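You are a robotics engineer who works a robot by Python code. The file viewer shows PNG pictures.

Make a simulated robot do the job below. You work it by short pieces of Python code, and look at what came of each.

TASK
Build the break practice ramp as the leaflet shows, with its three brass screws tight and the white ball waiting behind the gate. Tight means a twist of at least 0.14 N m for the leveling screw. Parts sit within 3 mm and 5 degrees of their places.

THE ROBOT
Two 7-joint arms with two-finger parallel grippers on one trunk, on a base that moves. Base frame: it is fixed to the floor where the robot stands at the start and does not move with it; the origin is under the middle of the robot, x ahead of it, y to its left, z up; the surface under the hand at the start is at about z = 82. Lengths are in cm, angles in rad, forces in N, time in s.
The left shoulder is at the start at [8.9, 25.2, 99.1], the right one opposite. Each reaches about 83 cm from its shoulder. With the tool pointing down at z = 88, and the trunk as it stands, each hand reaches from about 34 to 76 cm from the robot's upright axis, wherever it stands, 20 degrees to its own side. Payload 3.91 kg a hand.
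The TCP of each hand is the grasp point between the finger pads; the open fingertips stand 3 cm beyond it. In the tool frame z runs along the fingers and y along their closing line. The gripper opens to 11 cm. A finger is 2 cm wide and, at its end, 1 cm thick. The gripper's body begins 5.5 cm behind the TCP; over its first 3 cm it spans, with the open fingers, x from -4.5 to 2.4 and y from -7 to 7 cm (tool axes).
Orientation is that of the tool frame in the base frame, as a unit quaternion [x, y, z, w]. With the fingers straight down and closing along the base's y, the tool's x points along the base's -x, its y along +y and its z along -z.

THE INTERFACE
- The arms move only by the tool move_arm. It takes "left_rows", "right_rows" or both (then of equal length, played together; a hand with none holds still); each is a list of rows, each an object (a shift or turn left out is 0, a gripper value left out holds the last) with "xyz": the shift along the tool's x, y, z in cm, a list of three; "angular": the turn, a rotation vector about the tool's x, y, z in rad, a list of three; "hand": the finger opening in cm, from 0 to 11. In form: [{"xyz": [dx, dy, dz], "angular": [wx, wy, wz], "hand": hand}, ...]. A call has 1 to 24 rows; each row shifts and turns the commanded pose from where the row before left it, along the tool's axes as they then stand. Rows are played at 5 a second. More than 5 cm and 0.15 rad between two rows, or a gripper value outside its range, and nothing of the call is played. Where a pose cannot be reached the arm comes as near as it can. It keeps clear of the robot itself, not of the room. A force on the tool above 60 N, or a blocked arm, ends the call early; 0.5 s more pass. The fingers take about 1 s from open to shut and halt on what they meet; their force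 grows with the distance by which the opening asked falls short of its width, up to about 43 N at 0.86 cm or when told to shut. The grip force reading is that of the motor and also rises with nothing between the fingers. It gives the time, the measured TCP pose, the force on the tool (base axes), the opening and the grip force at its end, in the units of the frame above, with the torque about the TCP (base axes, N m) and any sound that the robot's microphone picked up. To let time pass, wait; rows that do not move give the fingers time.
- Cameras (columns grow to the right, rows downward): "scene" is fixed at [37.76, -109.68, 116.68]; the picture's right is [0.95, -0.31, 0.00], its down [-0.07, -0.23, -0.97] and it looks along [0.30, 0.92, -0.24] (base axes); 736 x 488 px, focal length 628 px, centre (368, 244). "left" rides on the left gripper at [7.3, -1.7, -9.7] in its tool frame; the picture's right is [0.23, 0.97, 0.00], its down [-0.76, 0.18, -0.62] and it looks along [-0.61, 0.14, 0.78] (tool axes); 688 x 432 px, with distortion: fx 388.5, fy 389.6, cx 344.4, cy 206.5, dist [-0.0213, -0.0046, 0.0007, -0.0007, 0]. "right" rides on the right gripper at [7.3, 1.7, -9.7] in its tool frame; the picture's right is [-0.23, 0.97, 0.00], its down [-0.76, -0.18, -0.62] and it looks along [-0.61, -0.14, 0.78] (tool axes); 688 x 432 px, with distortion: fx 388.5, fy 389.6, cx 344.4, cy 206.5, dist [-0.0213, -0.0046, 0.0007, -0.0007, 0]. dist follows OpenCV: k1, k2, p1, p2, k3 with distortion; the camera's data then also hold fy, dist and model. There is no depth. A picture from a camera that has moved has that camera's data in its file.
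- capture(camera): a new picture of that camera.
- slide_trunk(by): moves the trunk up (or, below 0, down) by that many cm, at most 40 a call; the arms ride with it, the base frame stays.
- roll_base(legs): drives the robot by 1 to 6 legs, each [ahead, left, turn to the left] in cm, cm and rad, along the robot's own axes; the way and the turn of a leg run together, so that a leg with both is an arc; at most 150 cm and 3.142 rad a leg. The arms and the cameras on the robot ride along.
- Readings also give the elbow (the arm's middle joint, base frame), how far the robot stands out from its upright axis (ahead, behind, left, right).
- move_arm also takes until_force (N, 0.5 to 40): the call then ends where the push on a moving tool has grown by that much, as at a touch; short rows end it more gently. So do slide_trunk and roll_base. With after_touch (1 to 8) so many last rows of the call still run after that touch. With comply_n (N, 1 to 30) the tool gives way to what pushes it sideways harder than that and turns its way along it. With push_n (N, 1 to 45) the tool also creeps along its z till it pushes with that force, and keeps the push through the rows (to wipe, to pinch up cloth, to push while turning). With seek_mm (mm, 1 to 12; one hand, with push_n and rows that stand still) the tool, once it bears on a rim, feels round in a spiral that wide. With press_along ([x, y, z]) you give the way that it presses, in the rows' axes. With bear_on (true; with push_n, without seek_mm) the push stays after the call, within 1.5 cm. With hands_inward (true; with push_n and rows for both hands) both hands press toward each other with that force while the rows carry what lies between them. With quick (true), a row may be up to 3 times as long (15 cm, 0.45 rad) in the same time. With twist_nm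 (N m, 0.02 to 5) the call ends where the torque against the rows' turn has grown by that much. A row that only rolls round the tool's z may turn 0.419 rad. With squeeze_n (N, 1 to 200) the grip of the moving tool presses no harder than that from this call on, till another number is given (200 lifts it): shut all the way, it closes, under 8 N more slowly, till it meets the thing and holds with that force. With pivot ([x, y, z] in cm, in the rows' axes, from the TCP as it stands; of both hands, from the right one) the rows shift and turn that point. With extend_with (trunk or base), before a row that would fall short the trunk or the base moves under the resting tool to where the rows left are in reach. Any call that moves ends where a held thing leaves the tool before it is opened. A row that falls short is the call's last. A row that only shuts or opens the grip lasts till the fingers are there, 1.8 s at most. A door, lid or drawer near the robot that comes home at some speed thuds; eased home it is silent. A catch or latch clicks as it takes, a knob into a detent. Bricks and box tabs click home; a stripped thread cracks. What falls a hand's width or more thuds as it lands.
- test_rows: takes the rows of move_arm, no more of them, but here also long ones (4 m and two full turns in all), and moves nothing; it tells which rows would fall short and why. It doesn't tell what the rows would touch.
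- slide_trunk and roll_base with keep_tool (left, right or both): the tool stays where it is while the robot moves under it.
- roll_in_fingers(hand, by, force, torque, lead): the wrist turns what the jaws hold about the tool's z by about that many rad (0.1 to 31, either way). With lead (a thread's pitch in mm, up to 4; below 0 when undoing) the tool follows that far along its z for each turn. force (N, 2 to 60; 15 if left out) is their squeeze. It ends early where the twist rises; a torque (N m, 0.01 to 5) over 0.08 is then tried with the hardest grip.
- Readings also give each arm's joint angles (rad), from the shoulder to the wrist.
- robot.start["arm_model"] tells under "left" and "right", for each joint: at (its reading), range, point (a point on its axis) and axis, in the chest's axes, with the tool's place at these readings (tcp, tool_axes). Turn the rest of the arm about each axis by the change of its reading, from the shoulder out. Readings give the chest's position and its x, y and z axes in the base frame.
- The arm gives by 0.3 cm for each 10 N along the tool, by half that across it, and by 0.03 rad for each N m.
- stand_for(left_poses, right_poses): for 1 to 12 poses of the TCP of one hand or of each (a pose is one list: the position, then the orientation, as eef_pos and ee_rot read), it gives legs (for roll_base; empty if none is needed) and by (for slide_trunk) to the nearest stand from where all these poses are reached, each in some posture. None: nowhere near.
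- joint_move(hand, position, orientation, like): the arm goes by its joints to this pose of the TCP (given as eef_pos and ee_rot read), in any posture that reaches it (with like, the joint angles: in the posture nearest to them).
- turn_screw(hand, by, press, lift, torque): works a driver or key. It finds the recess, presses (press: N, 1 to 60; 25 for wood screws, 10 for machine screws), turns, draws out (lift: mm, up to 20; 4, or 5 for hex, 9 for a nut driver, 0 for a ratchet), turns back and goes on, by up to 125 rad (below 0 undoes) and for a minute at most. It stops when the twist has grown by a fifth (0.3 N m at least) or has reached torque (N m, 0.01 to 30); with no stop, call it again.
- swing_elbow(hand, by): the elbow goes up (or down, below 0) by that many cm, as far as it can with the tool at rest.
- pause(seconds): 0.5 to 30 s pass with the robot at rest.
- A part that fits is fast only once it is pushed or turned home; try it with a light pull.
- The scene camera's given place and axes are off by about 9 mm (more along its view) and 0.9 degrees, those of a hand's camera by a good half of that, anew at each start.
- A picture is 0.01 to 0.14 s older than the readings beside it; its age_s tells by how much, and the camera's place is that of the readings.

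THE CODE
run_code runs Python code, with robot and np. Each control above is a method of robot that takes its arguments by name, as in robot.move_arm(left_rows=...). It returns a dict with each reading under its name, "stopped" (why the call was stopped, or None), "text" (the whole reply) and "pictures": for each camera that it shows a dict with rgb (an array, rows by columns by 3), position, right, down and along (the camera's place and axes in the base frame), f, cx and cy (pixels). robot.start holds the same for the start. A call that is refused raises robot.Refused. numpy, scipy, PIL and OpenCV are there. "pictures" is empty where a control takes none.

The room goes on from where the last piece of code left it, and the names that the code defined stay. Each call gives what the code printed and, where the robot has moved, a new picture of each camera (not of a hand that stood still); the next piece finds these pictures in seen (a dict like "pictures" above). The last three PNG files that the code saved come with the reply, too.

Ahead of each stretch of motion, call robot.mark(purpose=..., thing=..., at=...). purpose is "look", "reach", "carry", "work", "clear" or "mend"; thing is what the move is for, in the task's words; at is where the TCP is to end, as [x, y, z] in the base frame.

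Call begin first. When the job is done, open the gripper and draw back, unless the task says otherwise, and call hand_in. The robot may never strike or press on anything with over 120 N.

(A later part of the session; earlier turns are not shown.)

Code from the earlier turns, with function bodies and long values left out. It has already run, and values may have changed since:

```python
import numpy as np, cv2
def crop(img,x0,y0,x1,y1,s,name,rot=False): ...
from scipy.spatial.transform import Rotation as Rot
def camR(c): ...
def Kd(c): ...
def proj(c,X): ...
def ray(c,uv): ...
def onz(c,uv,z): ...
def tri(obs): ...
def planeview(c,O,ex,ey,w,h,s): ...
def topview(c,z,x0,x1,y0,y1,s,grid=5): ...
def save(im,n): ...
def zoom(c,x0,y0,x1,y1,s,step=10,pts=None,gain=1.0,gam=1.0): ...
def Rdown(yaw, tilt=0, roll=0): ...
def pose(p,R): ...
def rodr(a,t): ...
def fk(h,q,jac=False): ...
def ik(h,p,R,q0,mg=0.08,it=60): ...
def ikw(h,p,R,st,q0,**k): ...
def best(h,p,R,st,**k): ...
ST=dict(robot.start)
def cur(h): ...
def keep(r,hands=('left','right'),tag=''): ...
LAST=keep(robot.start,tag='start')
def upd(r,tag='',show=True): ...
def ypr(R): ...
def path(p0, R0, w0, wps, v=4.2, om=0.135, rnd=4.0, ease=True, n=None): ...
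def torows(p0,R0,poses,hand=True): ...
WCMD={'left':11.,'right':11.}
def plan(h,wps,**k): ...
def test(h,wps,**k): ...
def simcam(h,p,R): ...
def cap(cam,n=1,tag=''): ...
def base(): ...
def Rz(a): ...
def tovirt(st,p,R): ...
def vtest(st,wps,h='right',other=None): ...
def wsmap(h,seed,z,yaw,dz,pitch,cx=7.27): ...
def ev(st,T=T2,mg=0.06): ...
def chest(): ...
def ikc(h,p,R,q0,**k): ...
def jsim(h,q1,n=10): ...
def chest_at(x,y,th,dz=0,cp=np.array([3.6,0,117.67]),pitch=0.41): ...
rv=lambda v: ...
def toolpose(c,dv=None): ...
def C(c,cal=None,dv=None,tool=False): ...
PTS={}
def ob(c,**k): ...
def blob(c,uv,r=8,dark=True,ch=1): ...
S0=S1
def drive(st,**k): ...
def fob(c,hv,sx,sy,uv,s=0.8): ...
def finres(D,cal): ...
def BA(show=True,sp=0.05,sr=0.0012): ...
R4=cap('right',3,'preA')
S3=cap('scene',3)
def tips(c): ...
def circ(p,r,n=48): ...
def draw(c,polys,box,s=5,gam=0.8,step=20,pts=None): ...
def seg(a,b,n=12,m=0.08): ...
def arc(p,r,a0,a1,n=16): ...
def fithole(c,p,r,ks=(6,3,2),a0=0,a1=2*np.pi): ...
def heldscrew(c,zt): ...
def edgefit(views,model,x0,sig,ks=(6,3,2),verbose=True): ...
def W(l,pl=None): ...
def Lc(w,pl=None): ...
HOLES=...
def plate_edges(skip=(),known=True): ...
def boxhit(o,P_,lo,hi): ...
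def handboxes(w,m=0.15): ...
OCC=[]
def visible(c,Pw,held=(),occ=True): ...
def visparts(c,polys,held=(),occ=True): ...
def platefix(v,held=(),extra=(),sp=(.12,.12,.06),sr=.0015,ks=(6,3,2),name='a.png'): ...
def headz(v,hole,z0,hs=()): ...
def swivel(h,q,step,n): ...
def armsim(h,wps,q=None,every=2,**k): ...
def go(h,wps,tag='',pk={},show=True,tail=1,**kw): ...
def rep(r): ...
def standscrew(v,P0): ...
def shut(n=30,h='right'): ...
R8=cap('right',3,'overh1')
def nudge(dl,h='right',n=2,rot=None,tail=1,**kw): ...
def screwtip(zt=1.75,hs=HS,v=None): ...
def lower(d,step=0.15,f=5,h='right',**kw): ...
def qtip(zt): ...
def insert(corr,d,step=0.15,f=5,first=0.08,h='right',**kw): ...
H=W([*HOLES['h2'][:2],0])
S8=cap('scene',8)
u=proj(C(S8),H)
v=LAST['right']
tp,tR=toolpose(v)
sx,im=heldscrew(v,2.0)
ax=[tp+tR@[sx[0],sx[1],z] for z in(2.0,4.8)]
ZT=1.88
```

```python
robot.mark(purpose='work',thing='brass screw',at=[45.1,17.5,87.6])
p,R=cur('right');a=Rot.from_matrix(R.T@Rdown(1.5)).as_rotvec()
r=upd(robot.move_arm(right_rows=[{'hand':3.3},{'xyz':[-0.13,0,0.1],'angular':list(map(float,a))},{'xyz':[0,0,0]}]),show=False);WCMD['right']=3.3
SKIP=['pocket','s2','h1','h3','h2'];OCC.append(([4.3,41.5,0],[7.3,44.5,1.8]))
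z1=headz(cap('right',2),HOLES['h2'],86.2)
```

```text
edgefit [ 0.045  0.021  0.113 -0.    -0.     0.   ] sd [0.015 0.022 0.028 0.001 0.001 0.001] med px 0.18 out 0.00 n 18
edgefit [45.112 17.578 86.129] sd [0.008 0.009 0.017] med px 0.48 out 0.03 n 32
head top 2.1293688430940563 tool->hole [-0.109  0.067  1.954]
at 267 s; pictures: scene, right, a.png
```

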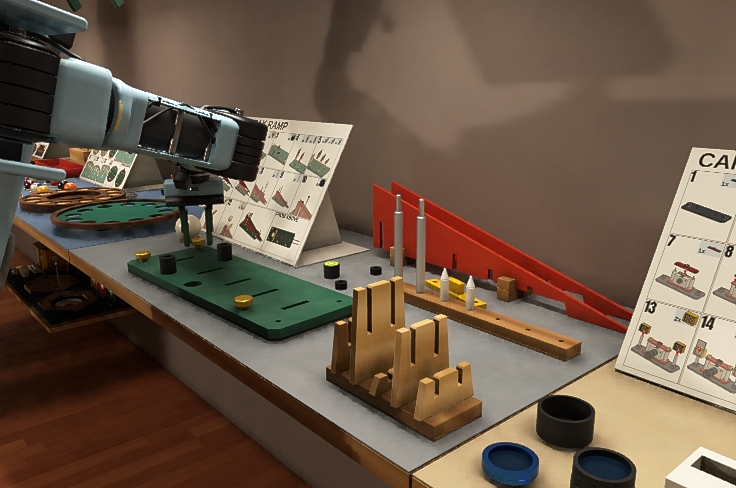

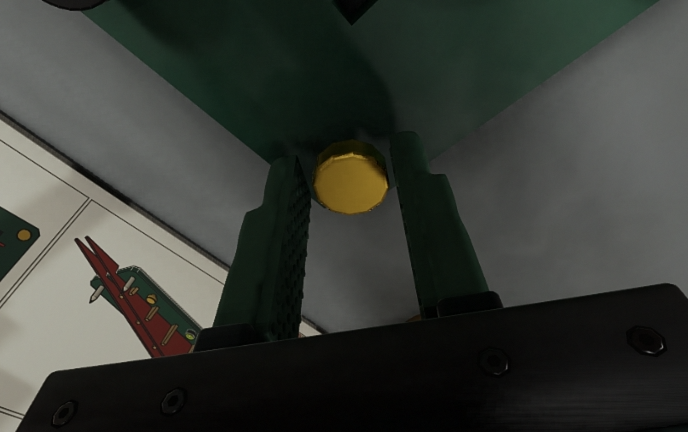

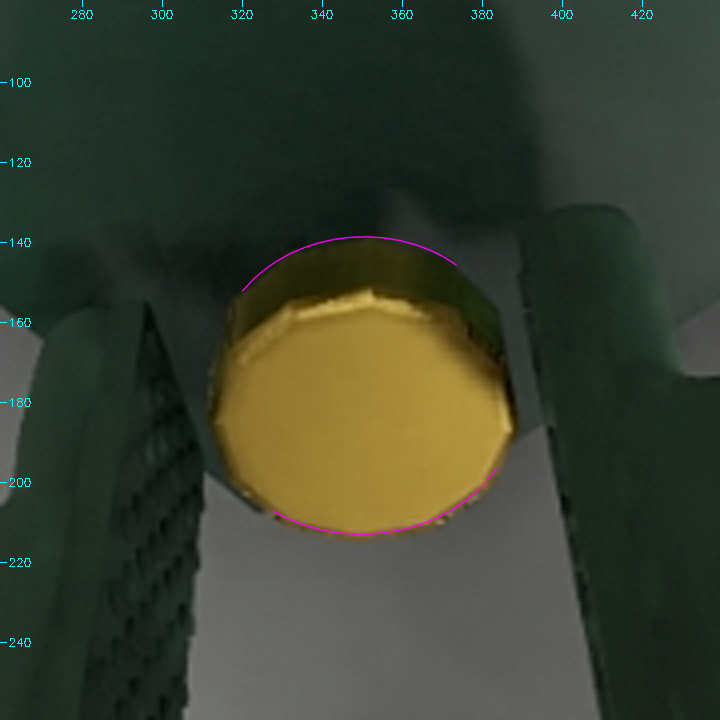

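```python
r=upd(robot.roll_in_fingers(hand='right',by=31,force=15,torque=0.19,lead=1.0));WCMD['right']=4.2
print(ST['right_joint angles'],ST['right_elbow'])
z1=headz(cap('right',2),HOLES['h2'],85.8)
```

```text
t=326.9 stopped=None
 right p=[45.04 17.62 87.83] ypr=[-0.962  0.    -0.013] w=4.19 g=0.0 F=[1.0, -0.2, -0.3] T=[0.0, -0.01, 0.01]
  > right_mean force: [0.21, -0.07, 0.03]
  > fingers rolled: 18.169
  > strokes: 7
[1.234, -0.278, -0.649, 1.192, 0.339, -1.995, 2.347] [39.07, -11.12, 96.99]
edgefit [ 0.068 -0.036 -0.092  0.    -0.     0.001] sd [0.016 0.011 0.022 0.001 0.001 0.001] med px 0.17 out 0.00 n 34
edgefit [45.112 17.566 85.842] sd [0.008 0.009 0.017] med px 0.45 out 0.06 n 32
head top 1.8424297213903742 tool->hole [-0.011  0.019  1.896]
at 327 s; pictures: scene, right, a.png
```

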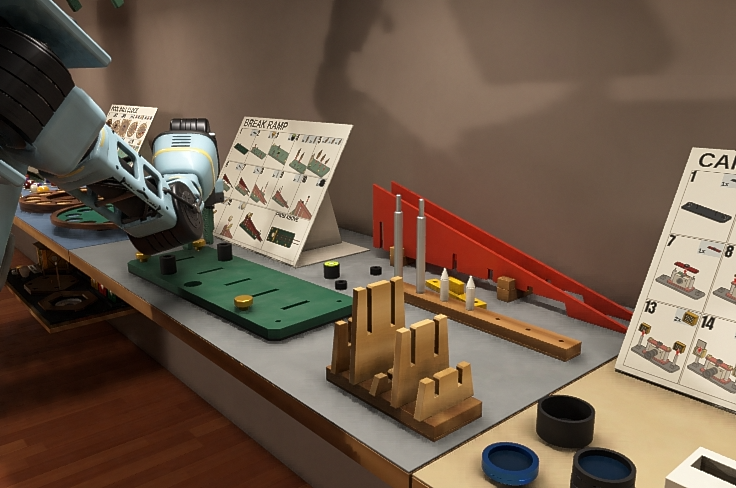

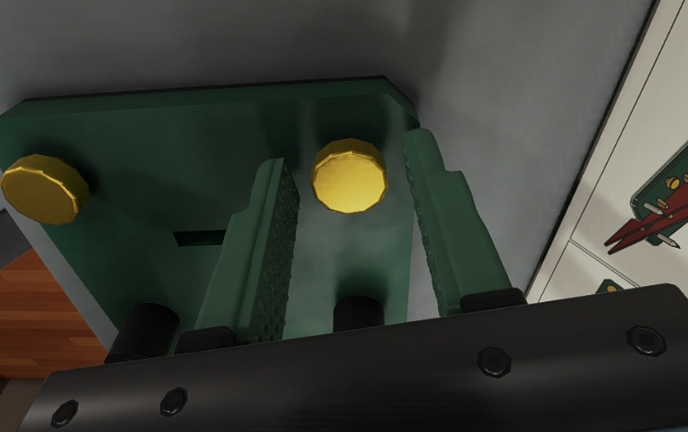

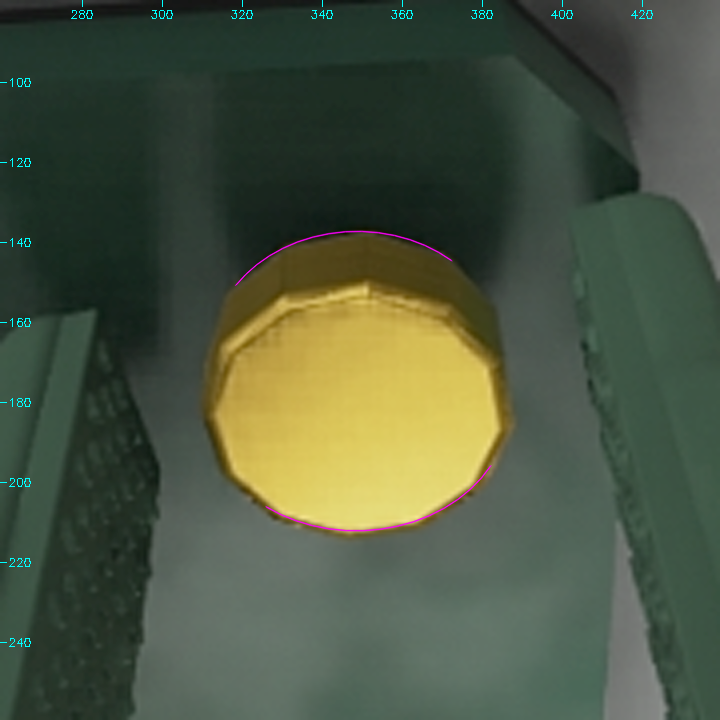

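```python
r=upd(robot.swing_elbow(hand='right',by=14));print(ST['right_joint angles'],ST['right_elbow'])
r=upd(robot.roll_in_fingers(hand='right',by=12,force=15,torque=0.19,lead=1.0))
print(ST['right_joint angles'],ST['right_elbow'])
z1=headz(cap('right',2),HOLES['h2'],85.8)
```

```text
t=328.9 stopped=None
 right p=[45.07 17.63 87.86] ypr=[-0.962  0.    -0.013] w=4.19 g=0.0 F=[0.0, 0.2, -0.6] T=[0.03, 0.03, 0.0]
[1.817, -0.007, -1.641, 1.192, 1.452, -1.449, 2.777] [49.63, -12.37, 111.08]
t=370.9 stopped=the twist at the wrist rose to the torque asked for
 right p=[45.06 17.51 87.66] ypr=[ 2.618 -0.001  0.01 ] w=4.24 g=0.0 F=[0.9, 0.1, -0.2] T=[0.0, 0.01, 0.0]
  > right_mean force: [0.11, 0.04, -0.05]
  > fingers rolled: 6.597
  > strokes: 5
  > stopped: the twist at the wrist rose to the torque asked for
[1.627, -0.023, -1.349, 1.19, 1.162, -1.648, -0.855] [48.33, -13.37, 105.7]
edgefit [ 0.034  0.07  -0.042  0.    -0.    -0.   ] sd [0.019 0.011 0.028 0.001 0.001 0.001] med px 0.41 out 0.06 n 31
edgefit [45.1   17.564 85.793] sd [0.009 0.009 0.019] med px 0.53 out 0.22 n 32
head top 1.7925828634322585 tool->hole [ 0.016 -0.018  1.825]
at 371 s; pictures: scene, right, a.png
```

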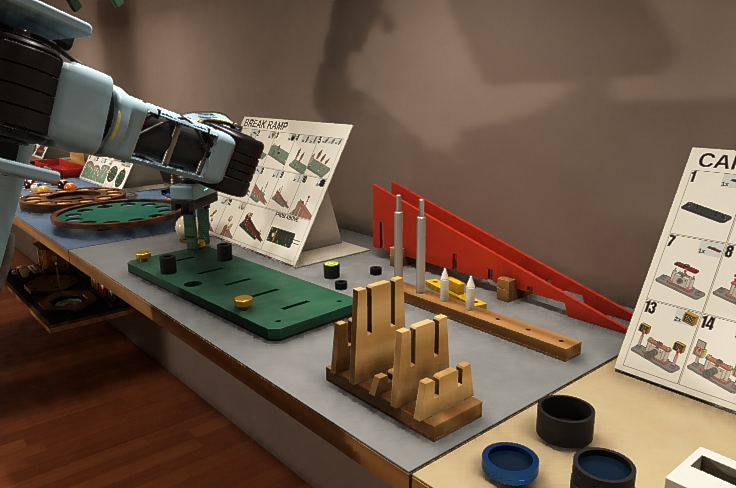

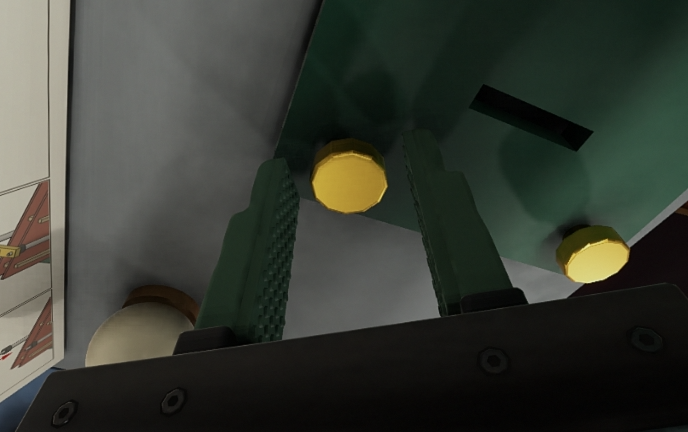

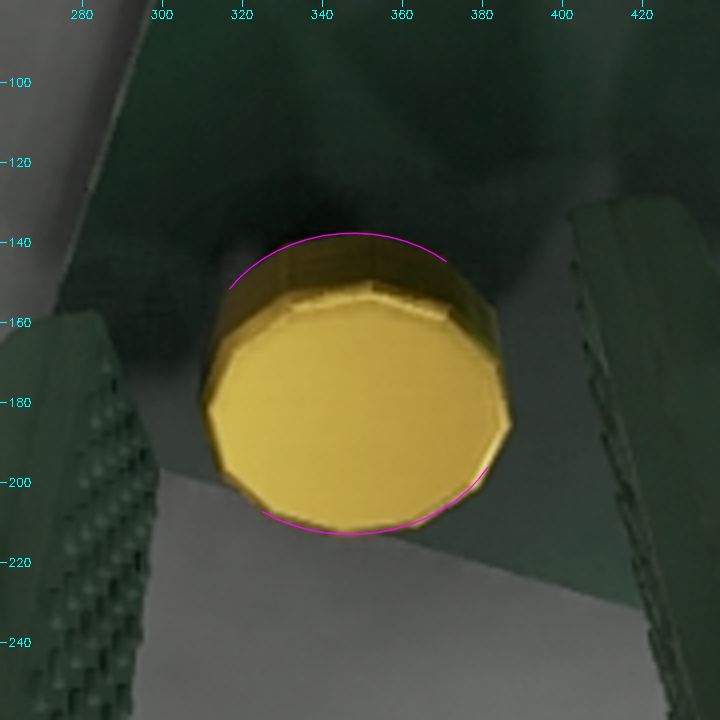

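```python
p,R=cur('right');Lv=PTS['lev'];YL=0.75
wp=[(p+[0,0,5],Rdown(2.5),None),([51,3,96],Rdown(1.6),None),([63,-4,93],Rdown(0.85),None),([Lv[0],Lv[1],89.0],Rdown(YL),4.0)]
test('right',wp,v=3.6,om=.145,rnd=3);armsim('right',wp,every=3)
robot.mark(purpose='reach',thing='bubble level',at=[Lv[0],Lv[1],86.7])
r=go('right',wp,pk=dict(v=3.6,om=.145,rnd=3),tail=2)
R10=cap('right',3);S9=cap('scene',3)
save(draw(C(R10),[circ(Lv,1.3),circ([Lv[0],Lv[1],82.1],1.3),circ(PTS['col1'],1.0),circ(PTS['col1'],.42),circ(PTS['col2'],1.0)],(130,30,480,300),4),'a.png')
save(draw(C(S0),[circ(Lv,1.3),circ([Lv[0],Lv[1],82.1],1.3),circ(PTS['col1'],1.0),circ([*PTS['col1'][:2],82.1],1.0)],(310,250,390,300),14,step=10),'b.png')
```

```text
17 rows: every row is in reach
[45.1 17.5 89.3] elbow [ 48.6 -13.  106.4] [ 1.64 -0.02 -1.33  1.22  1.17 -1.67 -0.81] 0.0
[46.7 13.4 93.6] elbow [ 51.5 -16.6 107. ] [ 1.65  0.12 -1.25  1.43  1.2  -1.79 -0.43] 0.0
[49.3  7.1 95.1] elbow [ 54.  -22.3 105.9] [ 1.6   0.3  -1.16  1.65  1.22 -1.87 -0.03] 0.0
[53.1  1.7 95.5] elbow [ 55.3 -27.6 105.2] [ 1.55  0.46 -1.08  1.75  1.22 -1.91  0.27] 0.0
[59.4 -1.9 93.9] elbow [ 55.7 -31.4 104.8] [ 1.51  0.57 -1.02  1.67  1.19 -1.87  0.46] 0.0
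[66.  -3.3 90.1] elbow [ 55.5 -31.9 104.2] [ 1.48  0.57 -1.    1.44  1.11 -1.77  0.53] 0.0
[67.2 -3.  89. ] elbow [ 55.4 -31.2 104.1] [ 1.48  0.55 -1.01  1.38  1.1  -1.74  0.51] 0.0
t=374.8 stopped=None
 right p=[67.21 -3.09 88.94] ypr=[ 0.756 -0.001  0.003] w=4.05 g=0.0 F=[0.2, -0.2, -0.8] T=[0.02, -0.04, -0.01]
  > right_mean force: [0.33, 0.28, 0.2]
  q [1.627, 0.607, -1.257, 1.367, 1.269, -1.613, 0.557] elbow [56.68, -32.11, 107.85]
at 375 s; pictures: scene, right, a.png, b.png
```

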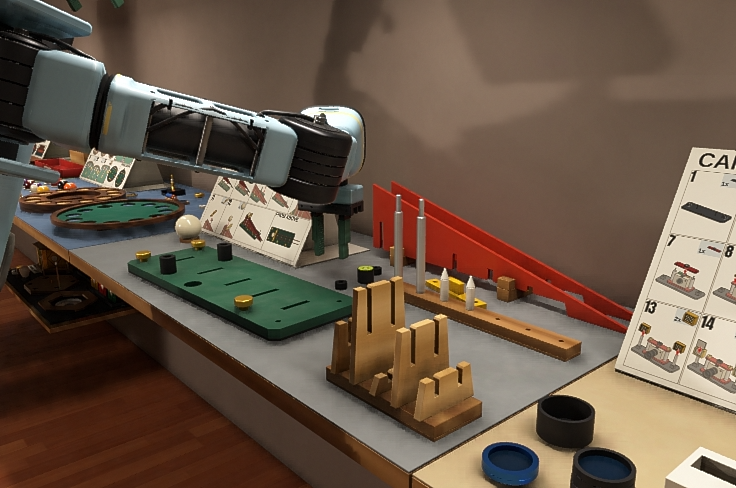

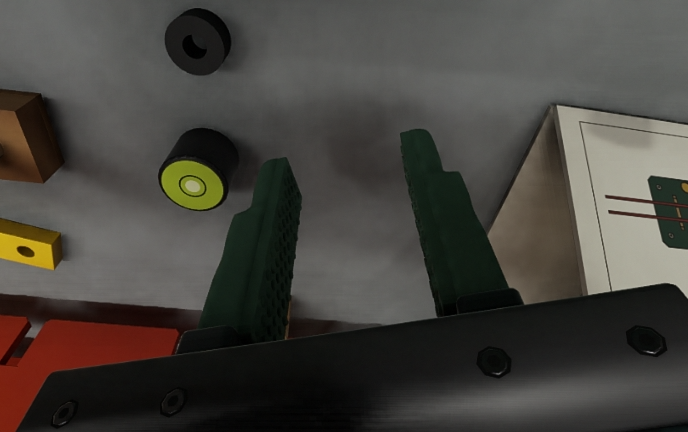

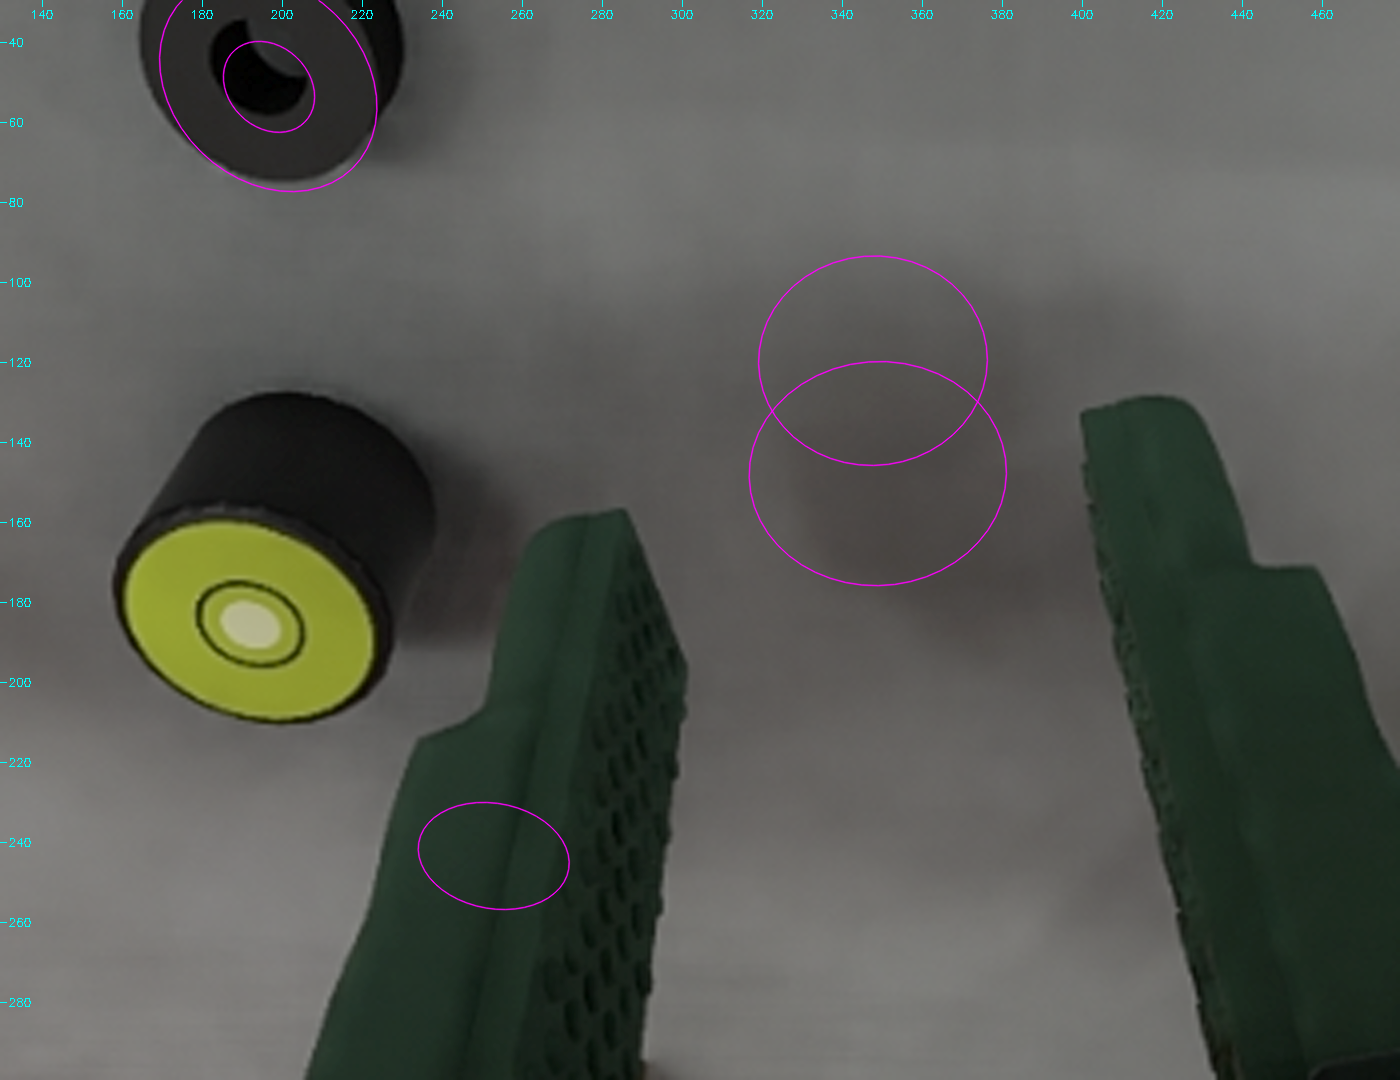

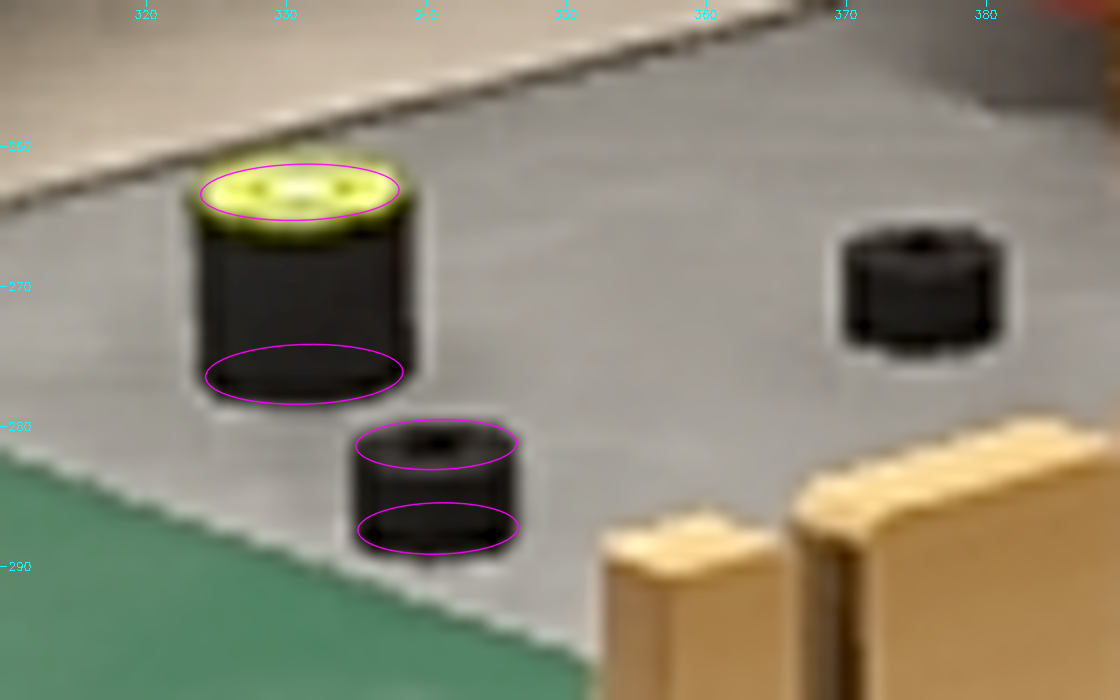

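```python
save(np.vstack([zoom(S8,290,230,430,310,8,10),zoom(S9,290,230,430,310,8,10)]),'a.png')
c=C(R10);L1=onz(c,(192,185.5),84.6);print(L1)
print(tri([(c,(192,185.5)),(C(S9),(365.5,268))]))
print(onz(c,(194,45.5),83.25),PTS['col1'],onz(c,(555,104),82.35),PTS['lfBR'],onz(c,(25,251),82.95),PTS['gateL'])
print(r['text'])
```

```text
[72.091 -7.986 84.6  ]
(array([72.185, -7.991, 84.554]), [array([-0.4,  0.9]), array([-0.2,  0.2])])
[66.885 -9.844 83.25 ] [67.067 -9.697 83.201] [61.825  4.448 82.35 ] [62.02   4.518 82.479] [ 82.586 -14.96   82.95 ] [ 82.642 -14.882  83.046]
time: 374.8
left_eef_pos: [29.21, 32.67, 134.07]
left_ee_rot: [-0.357, 0.886, 0.109, 0.275]
left_wrist_force: [0.0, -0.4, 0.7]
left_mean force: [-0.15, -0.25, -0.12]
left_torque: [0.0, -0.03, 0.02]
left_gripper_width: 10.98
left_grasp_force: 0.0
left_joint angles: [2.485, 0.801, -1.143, 1.777, -1.62, 2.007, -2.065]
left_elbow: [1.11, 38.09, 130.31]
right_eef_pos: [67.21, -3.09, 88.94]
right_ee_rot: [-0.369, 0.929, 0.001, -0.001]
right_wrist_force: [0.2, -0.2, -0.8]
right_mean force: [0.33, 0.28, 0.2]
right_torque: [0.02, -0.04, -0.01]
right_gripper_width: 4.05
right_grasp_force: 0.0
right_joint angles: [1.627, 0.607, -1.257, 1.367, 1.269, -1.613, 0.557]
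right_elbow: [56.68, -32.11, 107.85]
right joints allow a turn about the tool's z of: [2.443, -3.491]
trunk travel left (down, up): [-42.8, 8.6]
robot x, y, heading: [5.76, -16.21, 0.603]
stands out: [63.4, 28.0, 54.9, 49.5]
chest position: [8.78, -14.04, 117.72]
chest axes: [[0.7549, 0.5196, -0.4001], [-0.567, 0.8237, 0.0], [0.3296, 0.2269, 0.9165]]
at 375 s; pictures: a.png
```

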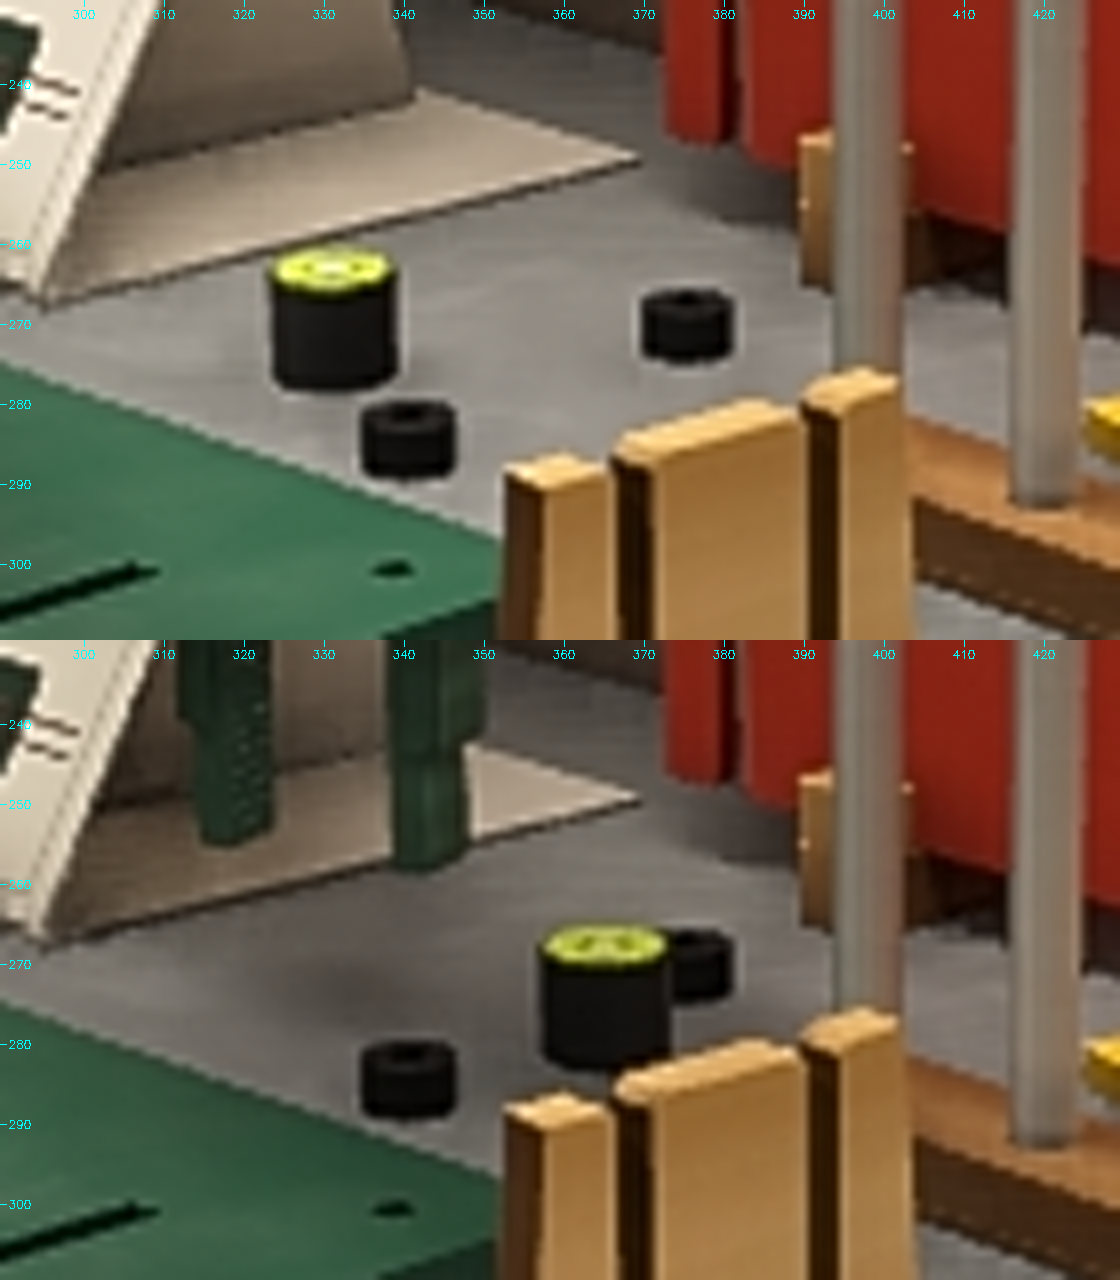

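```python
c=C(S3);tp=R4['tp'];el=np.array([54.77,-48.0,111.7]);wr=tp+[0,0,19];ax=(el-wr)/np.linalg.norm(el-wr)
polys=[[wr,el],[tp,wr]]
for s in(3,6,9,12,15): polys.append([wr+ax*s+[0,0,dz] for dz in(-6,6)])
for dz in(5.5,8.5,11): polys.append([tp+[0,0,dz]+R4['tR']@[x,y,0] for x,y in[(-2.4,-7),(2.4,-7),(2.4,7),(-2.4,7),(-2.4,-7)]])
cp=C(R4)['position'];polys.append(circ(cp,2))
save(draw(c,polys,(260,70,570,310),4.5,gam=.7),'a.png')
```

```text
at 375 s; pictures: a.png
```

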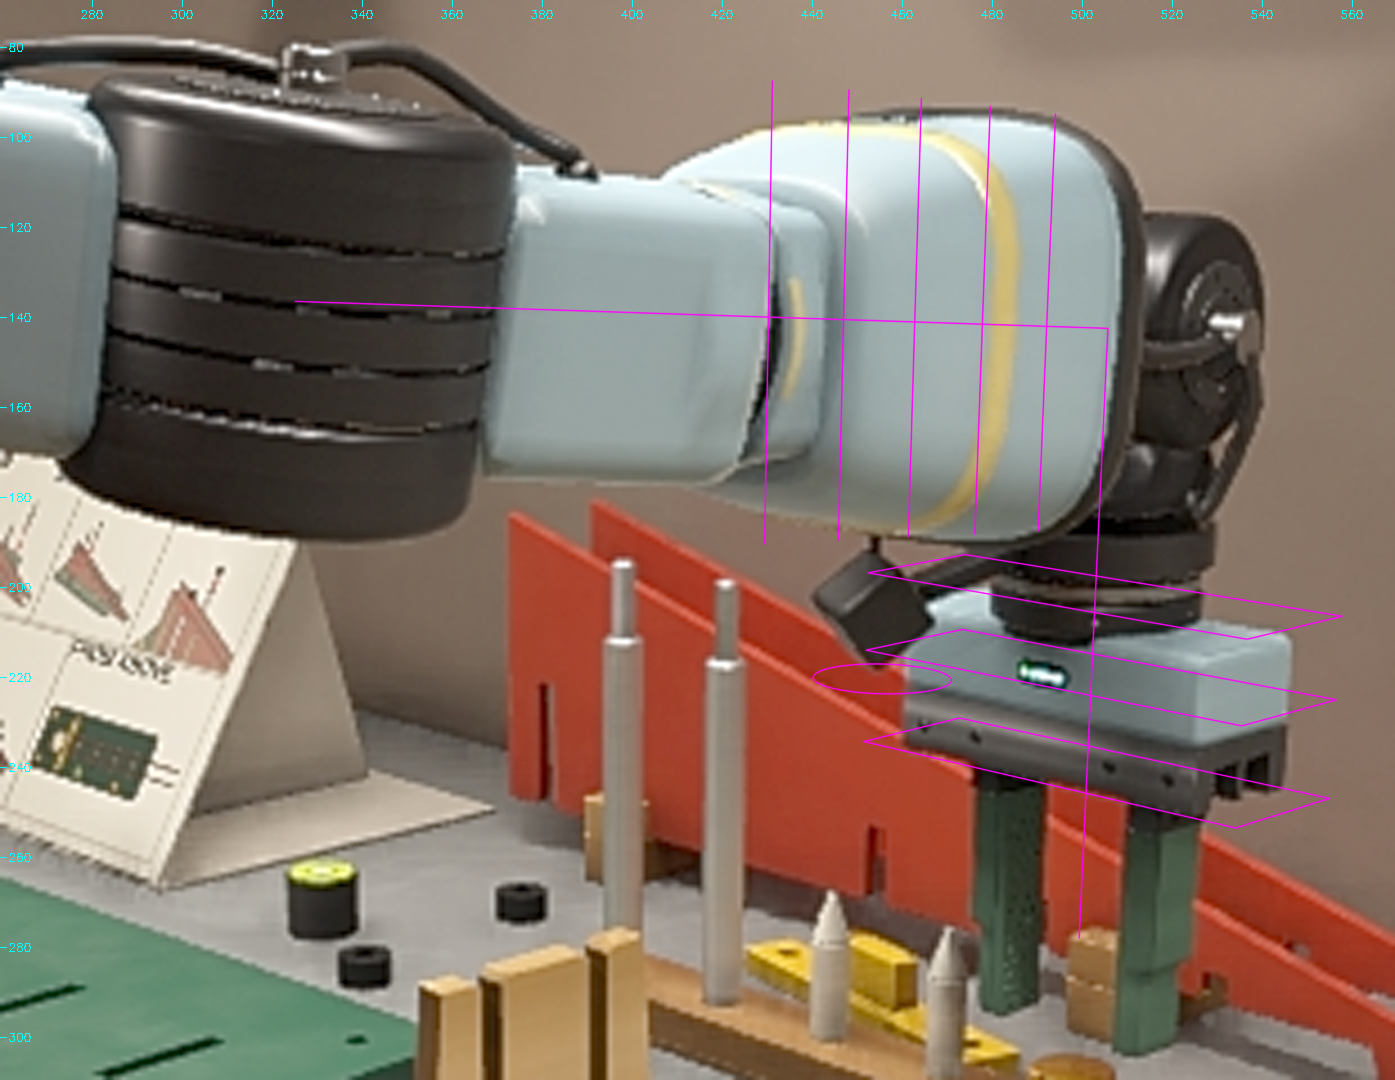

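```python
YL=1.1
robot.mark(purpose='reach',thing='bubble level',at=[72.15,-8.0,86.7])
r=go('right',[([72.15,-7.98,88.8],Rdown(YL),4.0)],pk=dict(v=1.6,om=.1),tail=2)
v=cap('right',3);c=C(v)
x=edgefit([c],lambda x,i:[arc([x[0],x[1],84.58],x[2],0,6.1,36)],[72.15,-7.98,1.28],[.3,.3,.05],(7,3,2))
LV=np.array([x[0],x[1],84.58]);print(LV-cur('right')[0])
save(draw(c,[circ(LV,x[2]),circ(LV-[0,0,2.45],1.4),circ(LV-[0,0,.1],1.4)],(230,50,480,240),5),'a.png')
```

```text
t=376.5 stopped=None
 right p=[72.19 -7.93 88.95] ypr=[ 1.094 -0.     0.   ] w=4.05 g=0.0 F=[0.0, -0.6, -0.6] T=[0.02, 0.0, 0.01]
  > right_mean force: [-0.16, 0.03, -0.01]
  q [1.656, 0.698, -1.283, 1.285, 1.311, -1.569, 0.059] elbow [57.26, -34.92, 108.82]
edgefit [72.228 -7.866  1.309] sd [0.007 0.007 0.005] med px 0.08 out 0.03 n 36
[ 0.038  0.064 -4.37 ]
at 377 s; pictures: scene, right, a.png
```

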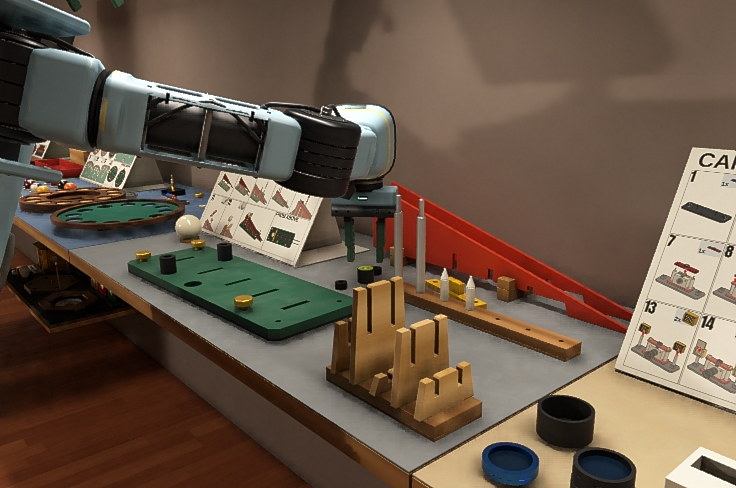

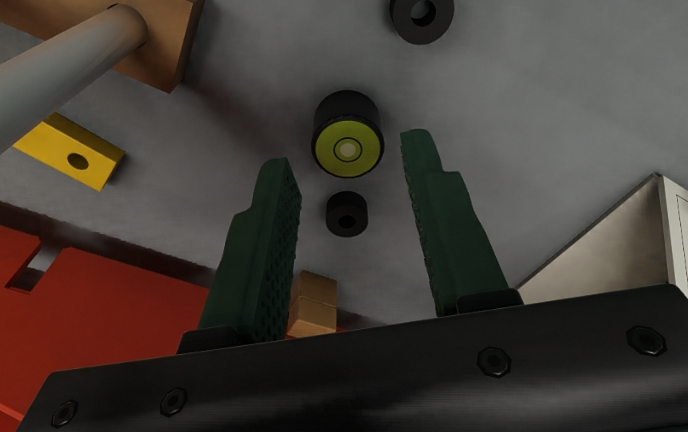

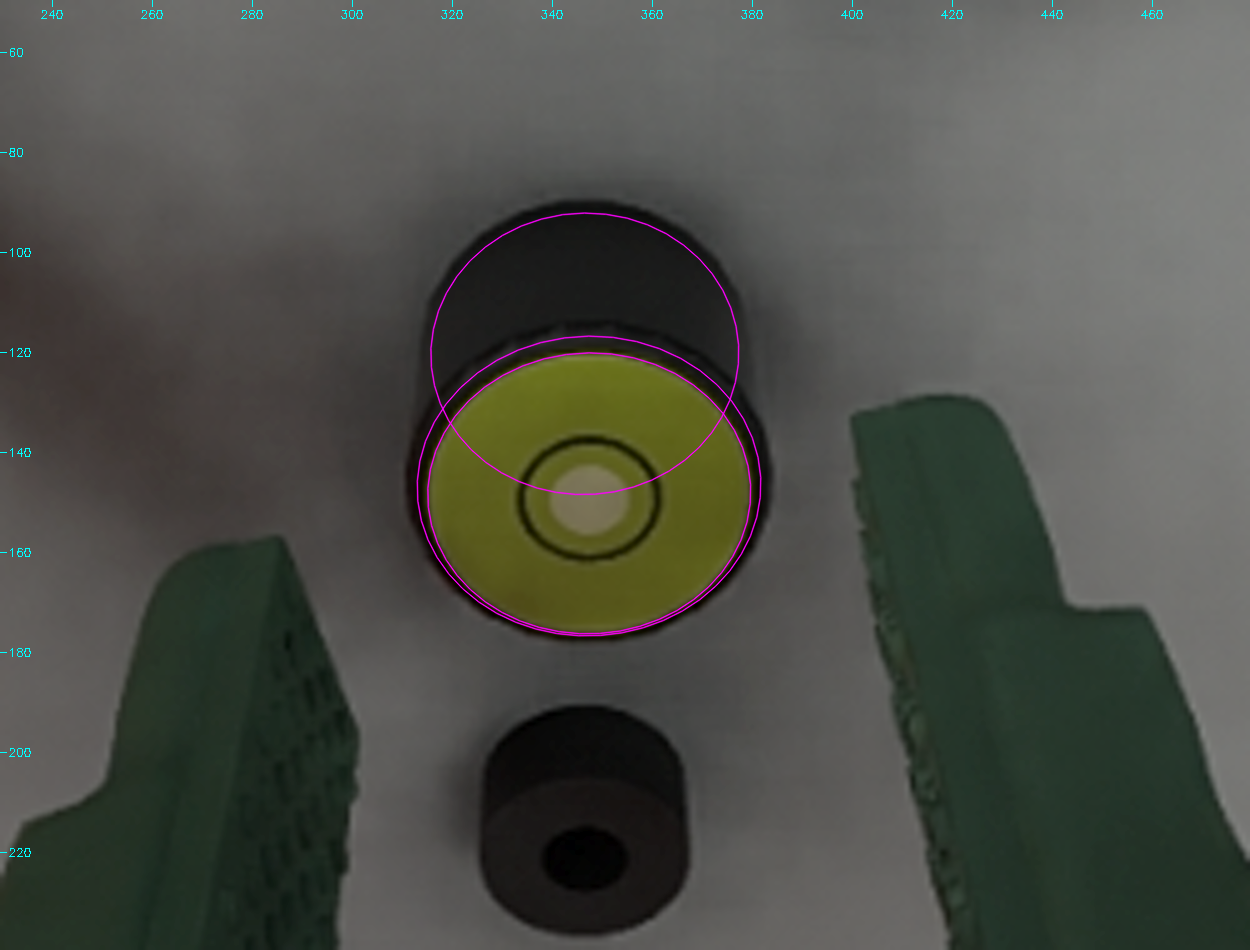

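```python
R11=v
r=go('right',[([LV[0],LV[1],86.6],Rdown(YL),None)],pk=dict(v=1.0));z_a=cur('right')[0][2]
shut(20);p,R=cur('right');ZT=(p[2]+z_a)/2-84.58
assert 2.7<ST['right_gripper_width']<3.1
H=W([-6,24.1,0])
wp=[(p+[0,0,2.5],None,None),([66,-6.5,92.5],None,None),([H[0]+4,H[1],92.5],Rdown(0.75),None),([H[0],H[1],90.5],Rdown(0.75),None)]
test('right',wp,v=3.6,rnd=3)
robot.mark(purpose='carry',thing='bubble level',at=[H[0],H[1],87.2])
r=go('right',wp,pk=dict(v=3.6,rnd=3),tail=2)
HL=[([-1.7,-1.6,ZT],[1.7,1.6,ZT+2.6])]
R12=cap('right',3);tp,tR=platefix(R12,HL)
def heldlevel(v,zt):
    ct=C(v,tool=True);x=edgefit([ct],lambda x,i:[arc([x[0],x[1],x[2]],1.309,0,6.1,36)],[0,0,zt],[.3,.1,.12],(7,3,2));return x
xl=heldlevel(R12,ZT);print(ZT,Lc(tp+tR@(xl+[0,0,2.45])))
save(draw(C(R12),[circ(H,1.55),[W([-2.5,28.5-.46,0]),W([2.5,28.5-.46,0]),W([2.5,28.96,0]),W([-2.5,28.96,0])]],(200,40,560,260),4,gam=.6),'b.png')
```

```text
t=377.6 stopped=None
 right p=[72.2  -7.84 86.46] ypr=[ 1.101 -0.003 -0.001] w=4.05 g=0.0 F=[0.7, 0.5, -0.5] T=[0.02, 0.01, 0.0]
  q [1.618, 0.686, -1.29, 1.258, 1.29, -1.527, 0.04] elbow [56.78, -34.56, 107.84]
t=378.9 stopped=None
 right p=[72.2  -7.84 86.47] ypr=[ 1.101 -0.003 -0.001] w=2.84 g=20.7 F=[0.4, -0.5, -0.4] T=[-0.02, 0.04, -0.02]
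  > right_mean force: [-0.05, -0.25, 0.07]
12 rows: every row is in reach
t=381.8 stopped=None
 right p=[42.62 -4.47 90.56] ypr=[0.749 0.004 0.   ] w=2.84 g=21.0 F=[0.1, -0.4, -0.3] T=[-0.01, -0.03, 0.02]
  > right_mean force: [-0.22, -0.03, -0.63]
  q [1.532, 0.592, -1.325, 2.176, 1.25, -1.763, 1.361] elbow [55.84, -32.0, 104.39]
edgefit [ 0.043  0.025 -0.059 -0.001  0.001  0.   ] sd [0.012 0.019 0.013 0.001 0.001 0.001] med px 0.16 out 0.00 n 86
edgefit [0.099 0.052 1.639] sd [0.032 0.011 0.045] med px 0.55 out 0.14 n 36
1.8850000000000051 [-5.872 24.137  2.411]
at 382 s; pictures: scene, right, a.png, b.png
```

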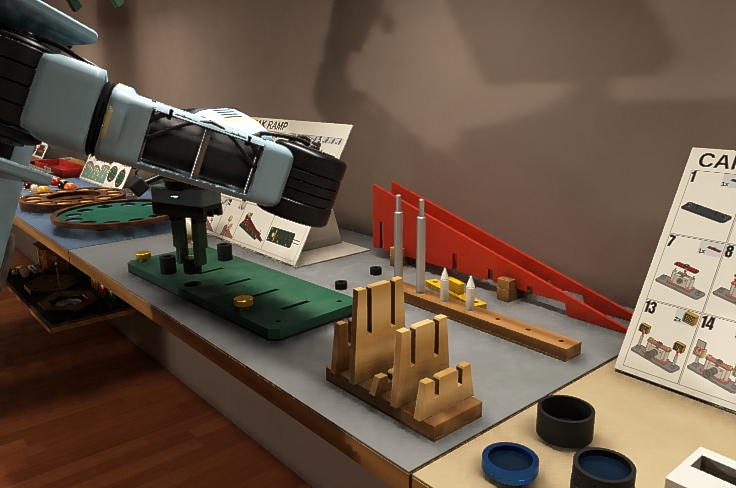

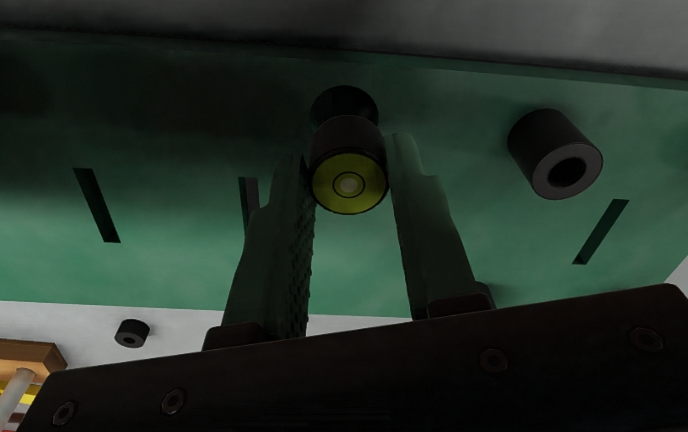

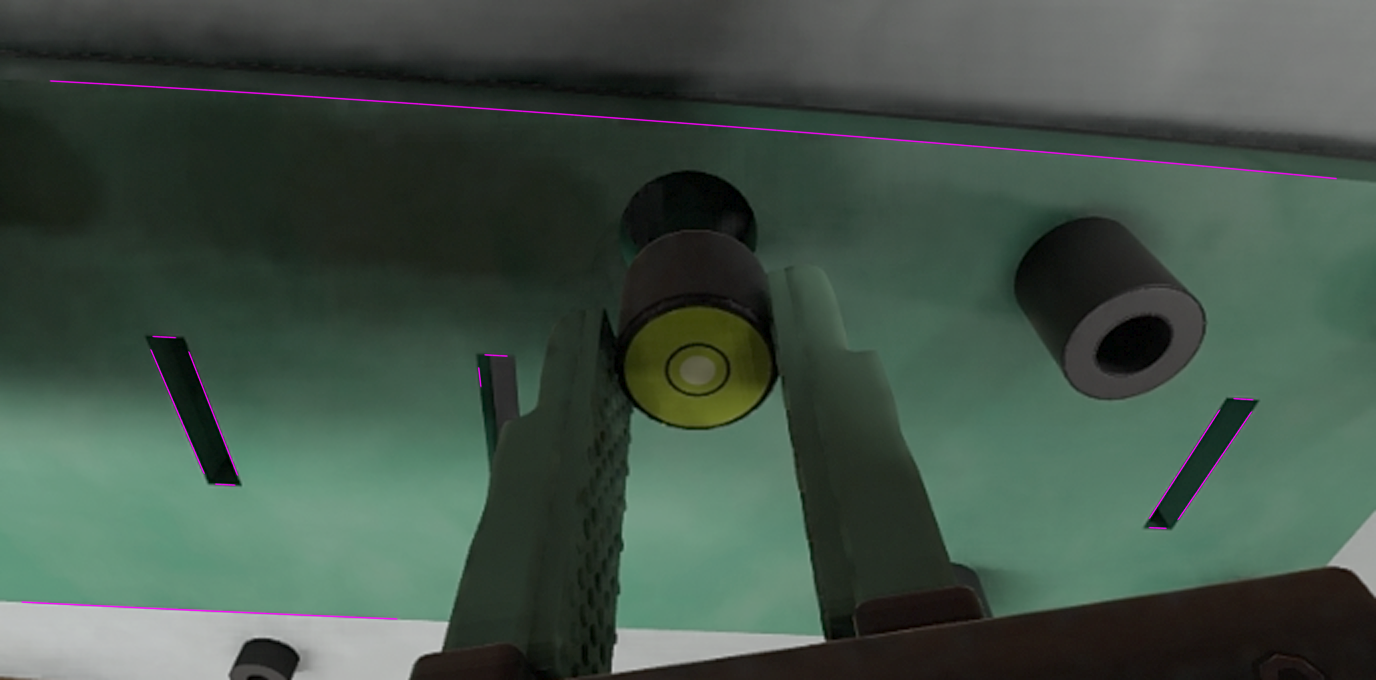

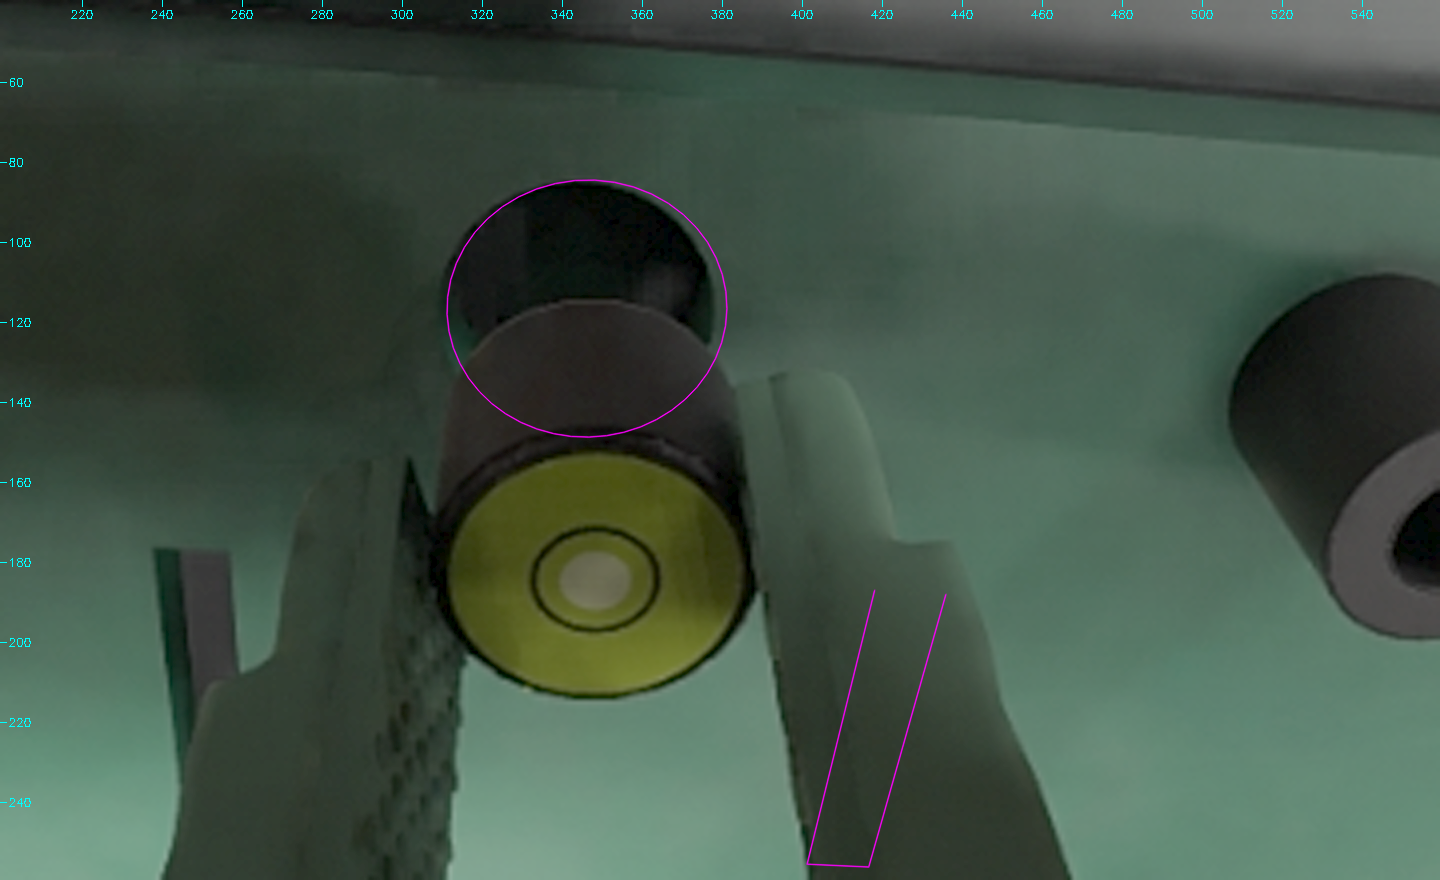

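```python
c=C(R12);yaw=0.75
hp,hr=fithole(c,W([-6,24,0]),1.53,(4,2,2),yaw+np.pi-1.7,yaw+np.pi+1.6);print(Lc(hp))
def lvmodel(x,z=None): return [arc([x[0],x[1],x[2]],1.309,0,6.1,36),arc([x[0],x[1],x[2]],0.565,0,6.1,1+1)[:0+2]*0+arc([x[0],x[1],x[2]],1.309,0,.1,2),arc([x[0]+x[3],x[1],x[2]+2.45],1.5,-.8,1.0,20)]
# calibrate the bottom edge on the standing level
m0=lambda x,i:[arc([LV[0],LV[1],84.58-x[0]],1.5,1.1+np.pi-.9,1.1+np.pi+.8,20)]
hh=edgefit([C(R11)],m0,[2.45],[.2],(4,2))[0]
m=lambda x,i:[arc([x[0],x[1],x[2]],1.309,0,6.1,36),arc([x[0]+x[3],x[1],x[2]+hh],1.5,-.8,1.0,20)]
ct=C(R12,tool=True);xl=edgefit([ct],m,[-0.08,0.02,1.85,0],[.3,.1,.1,.05],(2,1.5,1.5))
save(draw(ct,m(xl,0),(290,90,410,230),7,gam=.6),'a.png')
lb=np.array([xl[0]+xl[3],xl[1],xl[2]+hh]);t=Lc(tp+tR@lb);print(t)
```

```text
edgefit [42.511 -4.658  1.524] sd [0.015 0.012 0.012] med px 0.07 out 0.00 n 30
[-6.    23.983  0.   ]
edgefit [2.485] sd [0.02] med px 0.08 out 0.00 n 20
edgefit [0.072 0.037 1.677 0.008] sd [0.03  0.009 0.042 0.014] med px 0.33 out 0.07 n 56
[-5.848 24.128  2.338]
at 382 s; pictures: a.png
```

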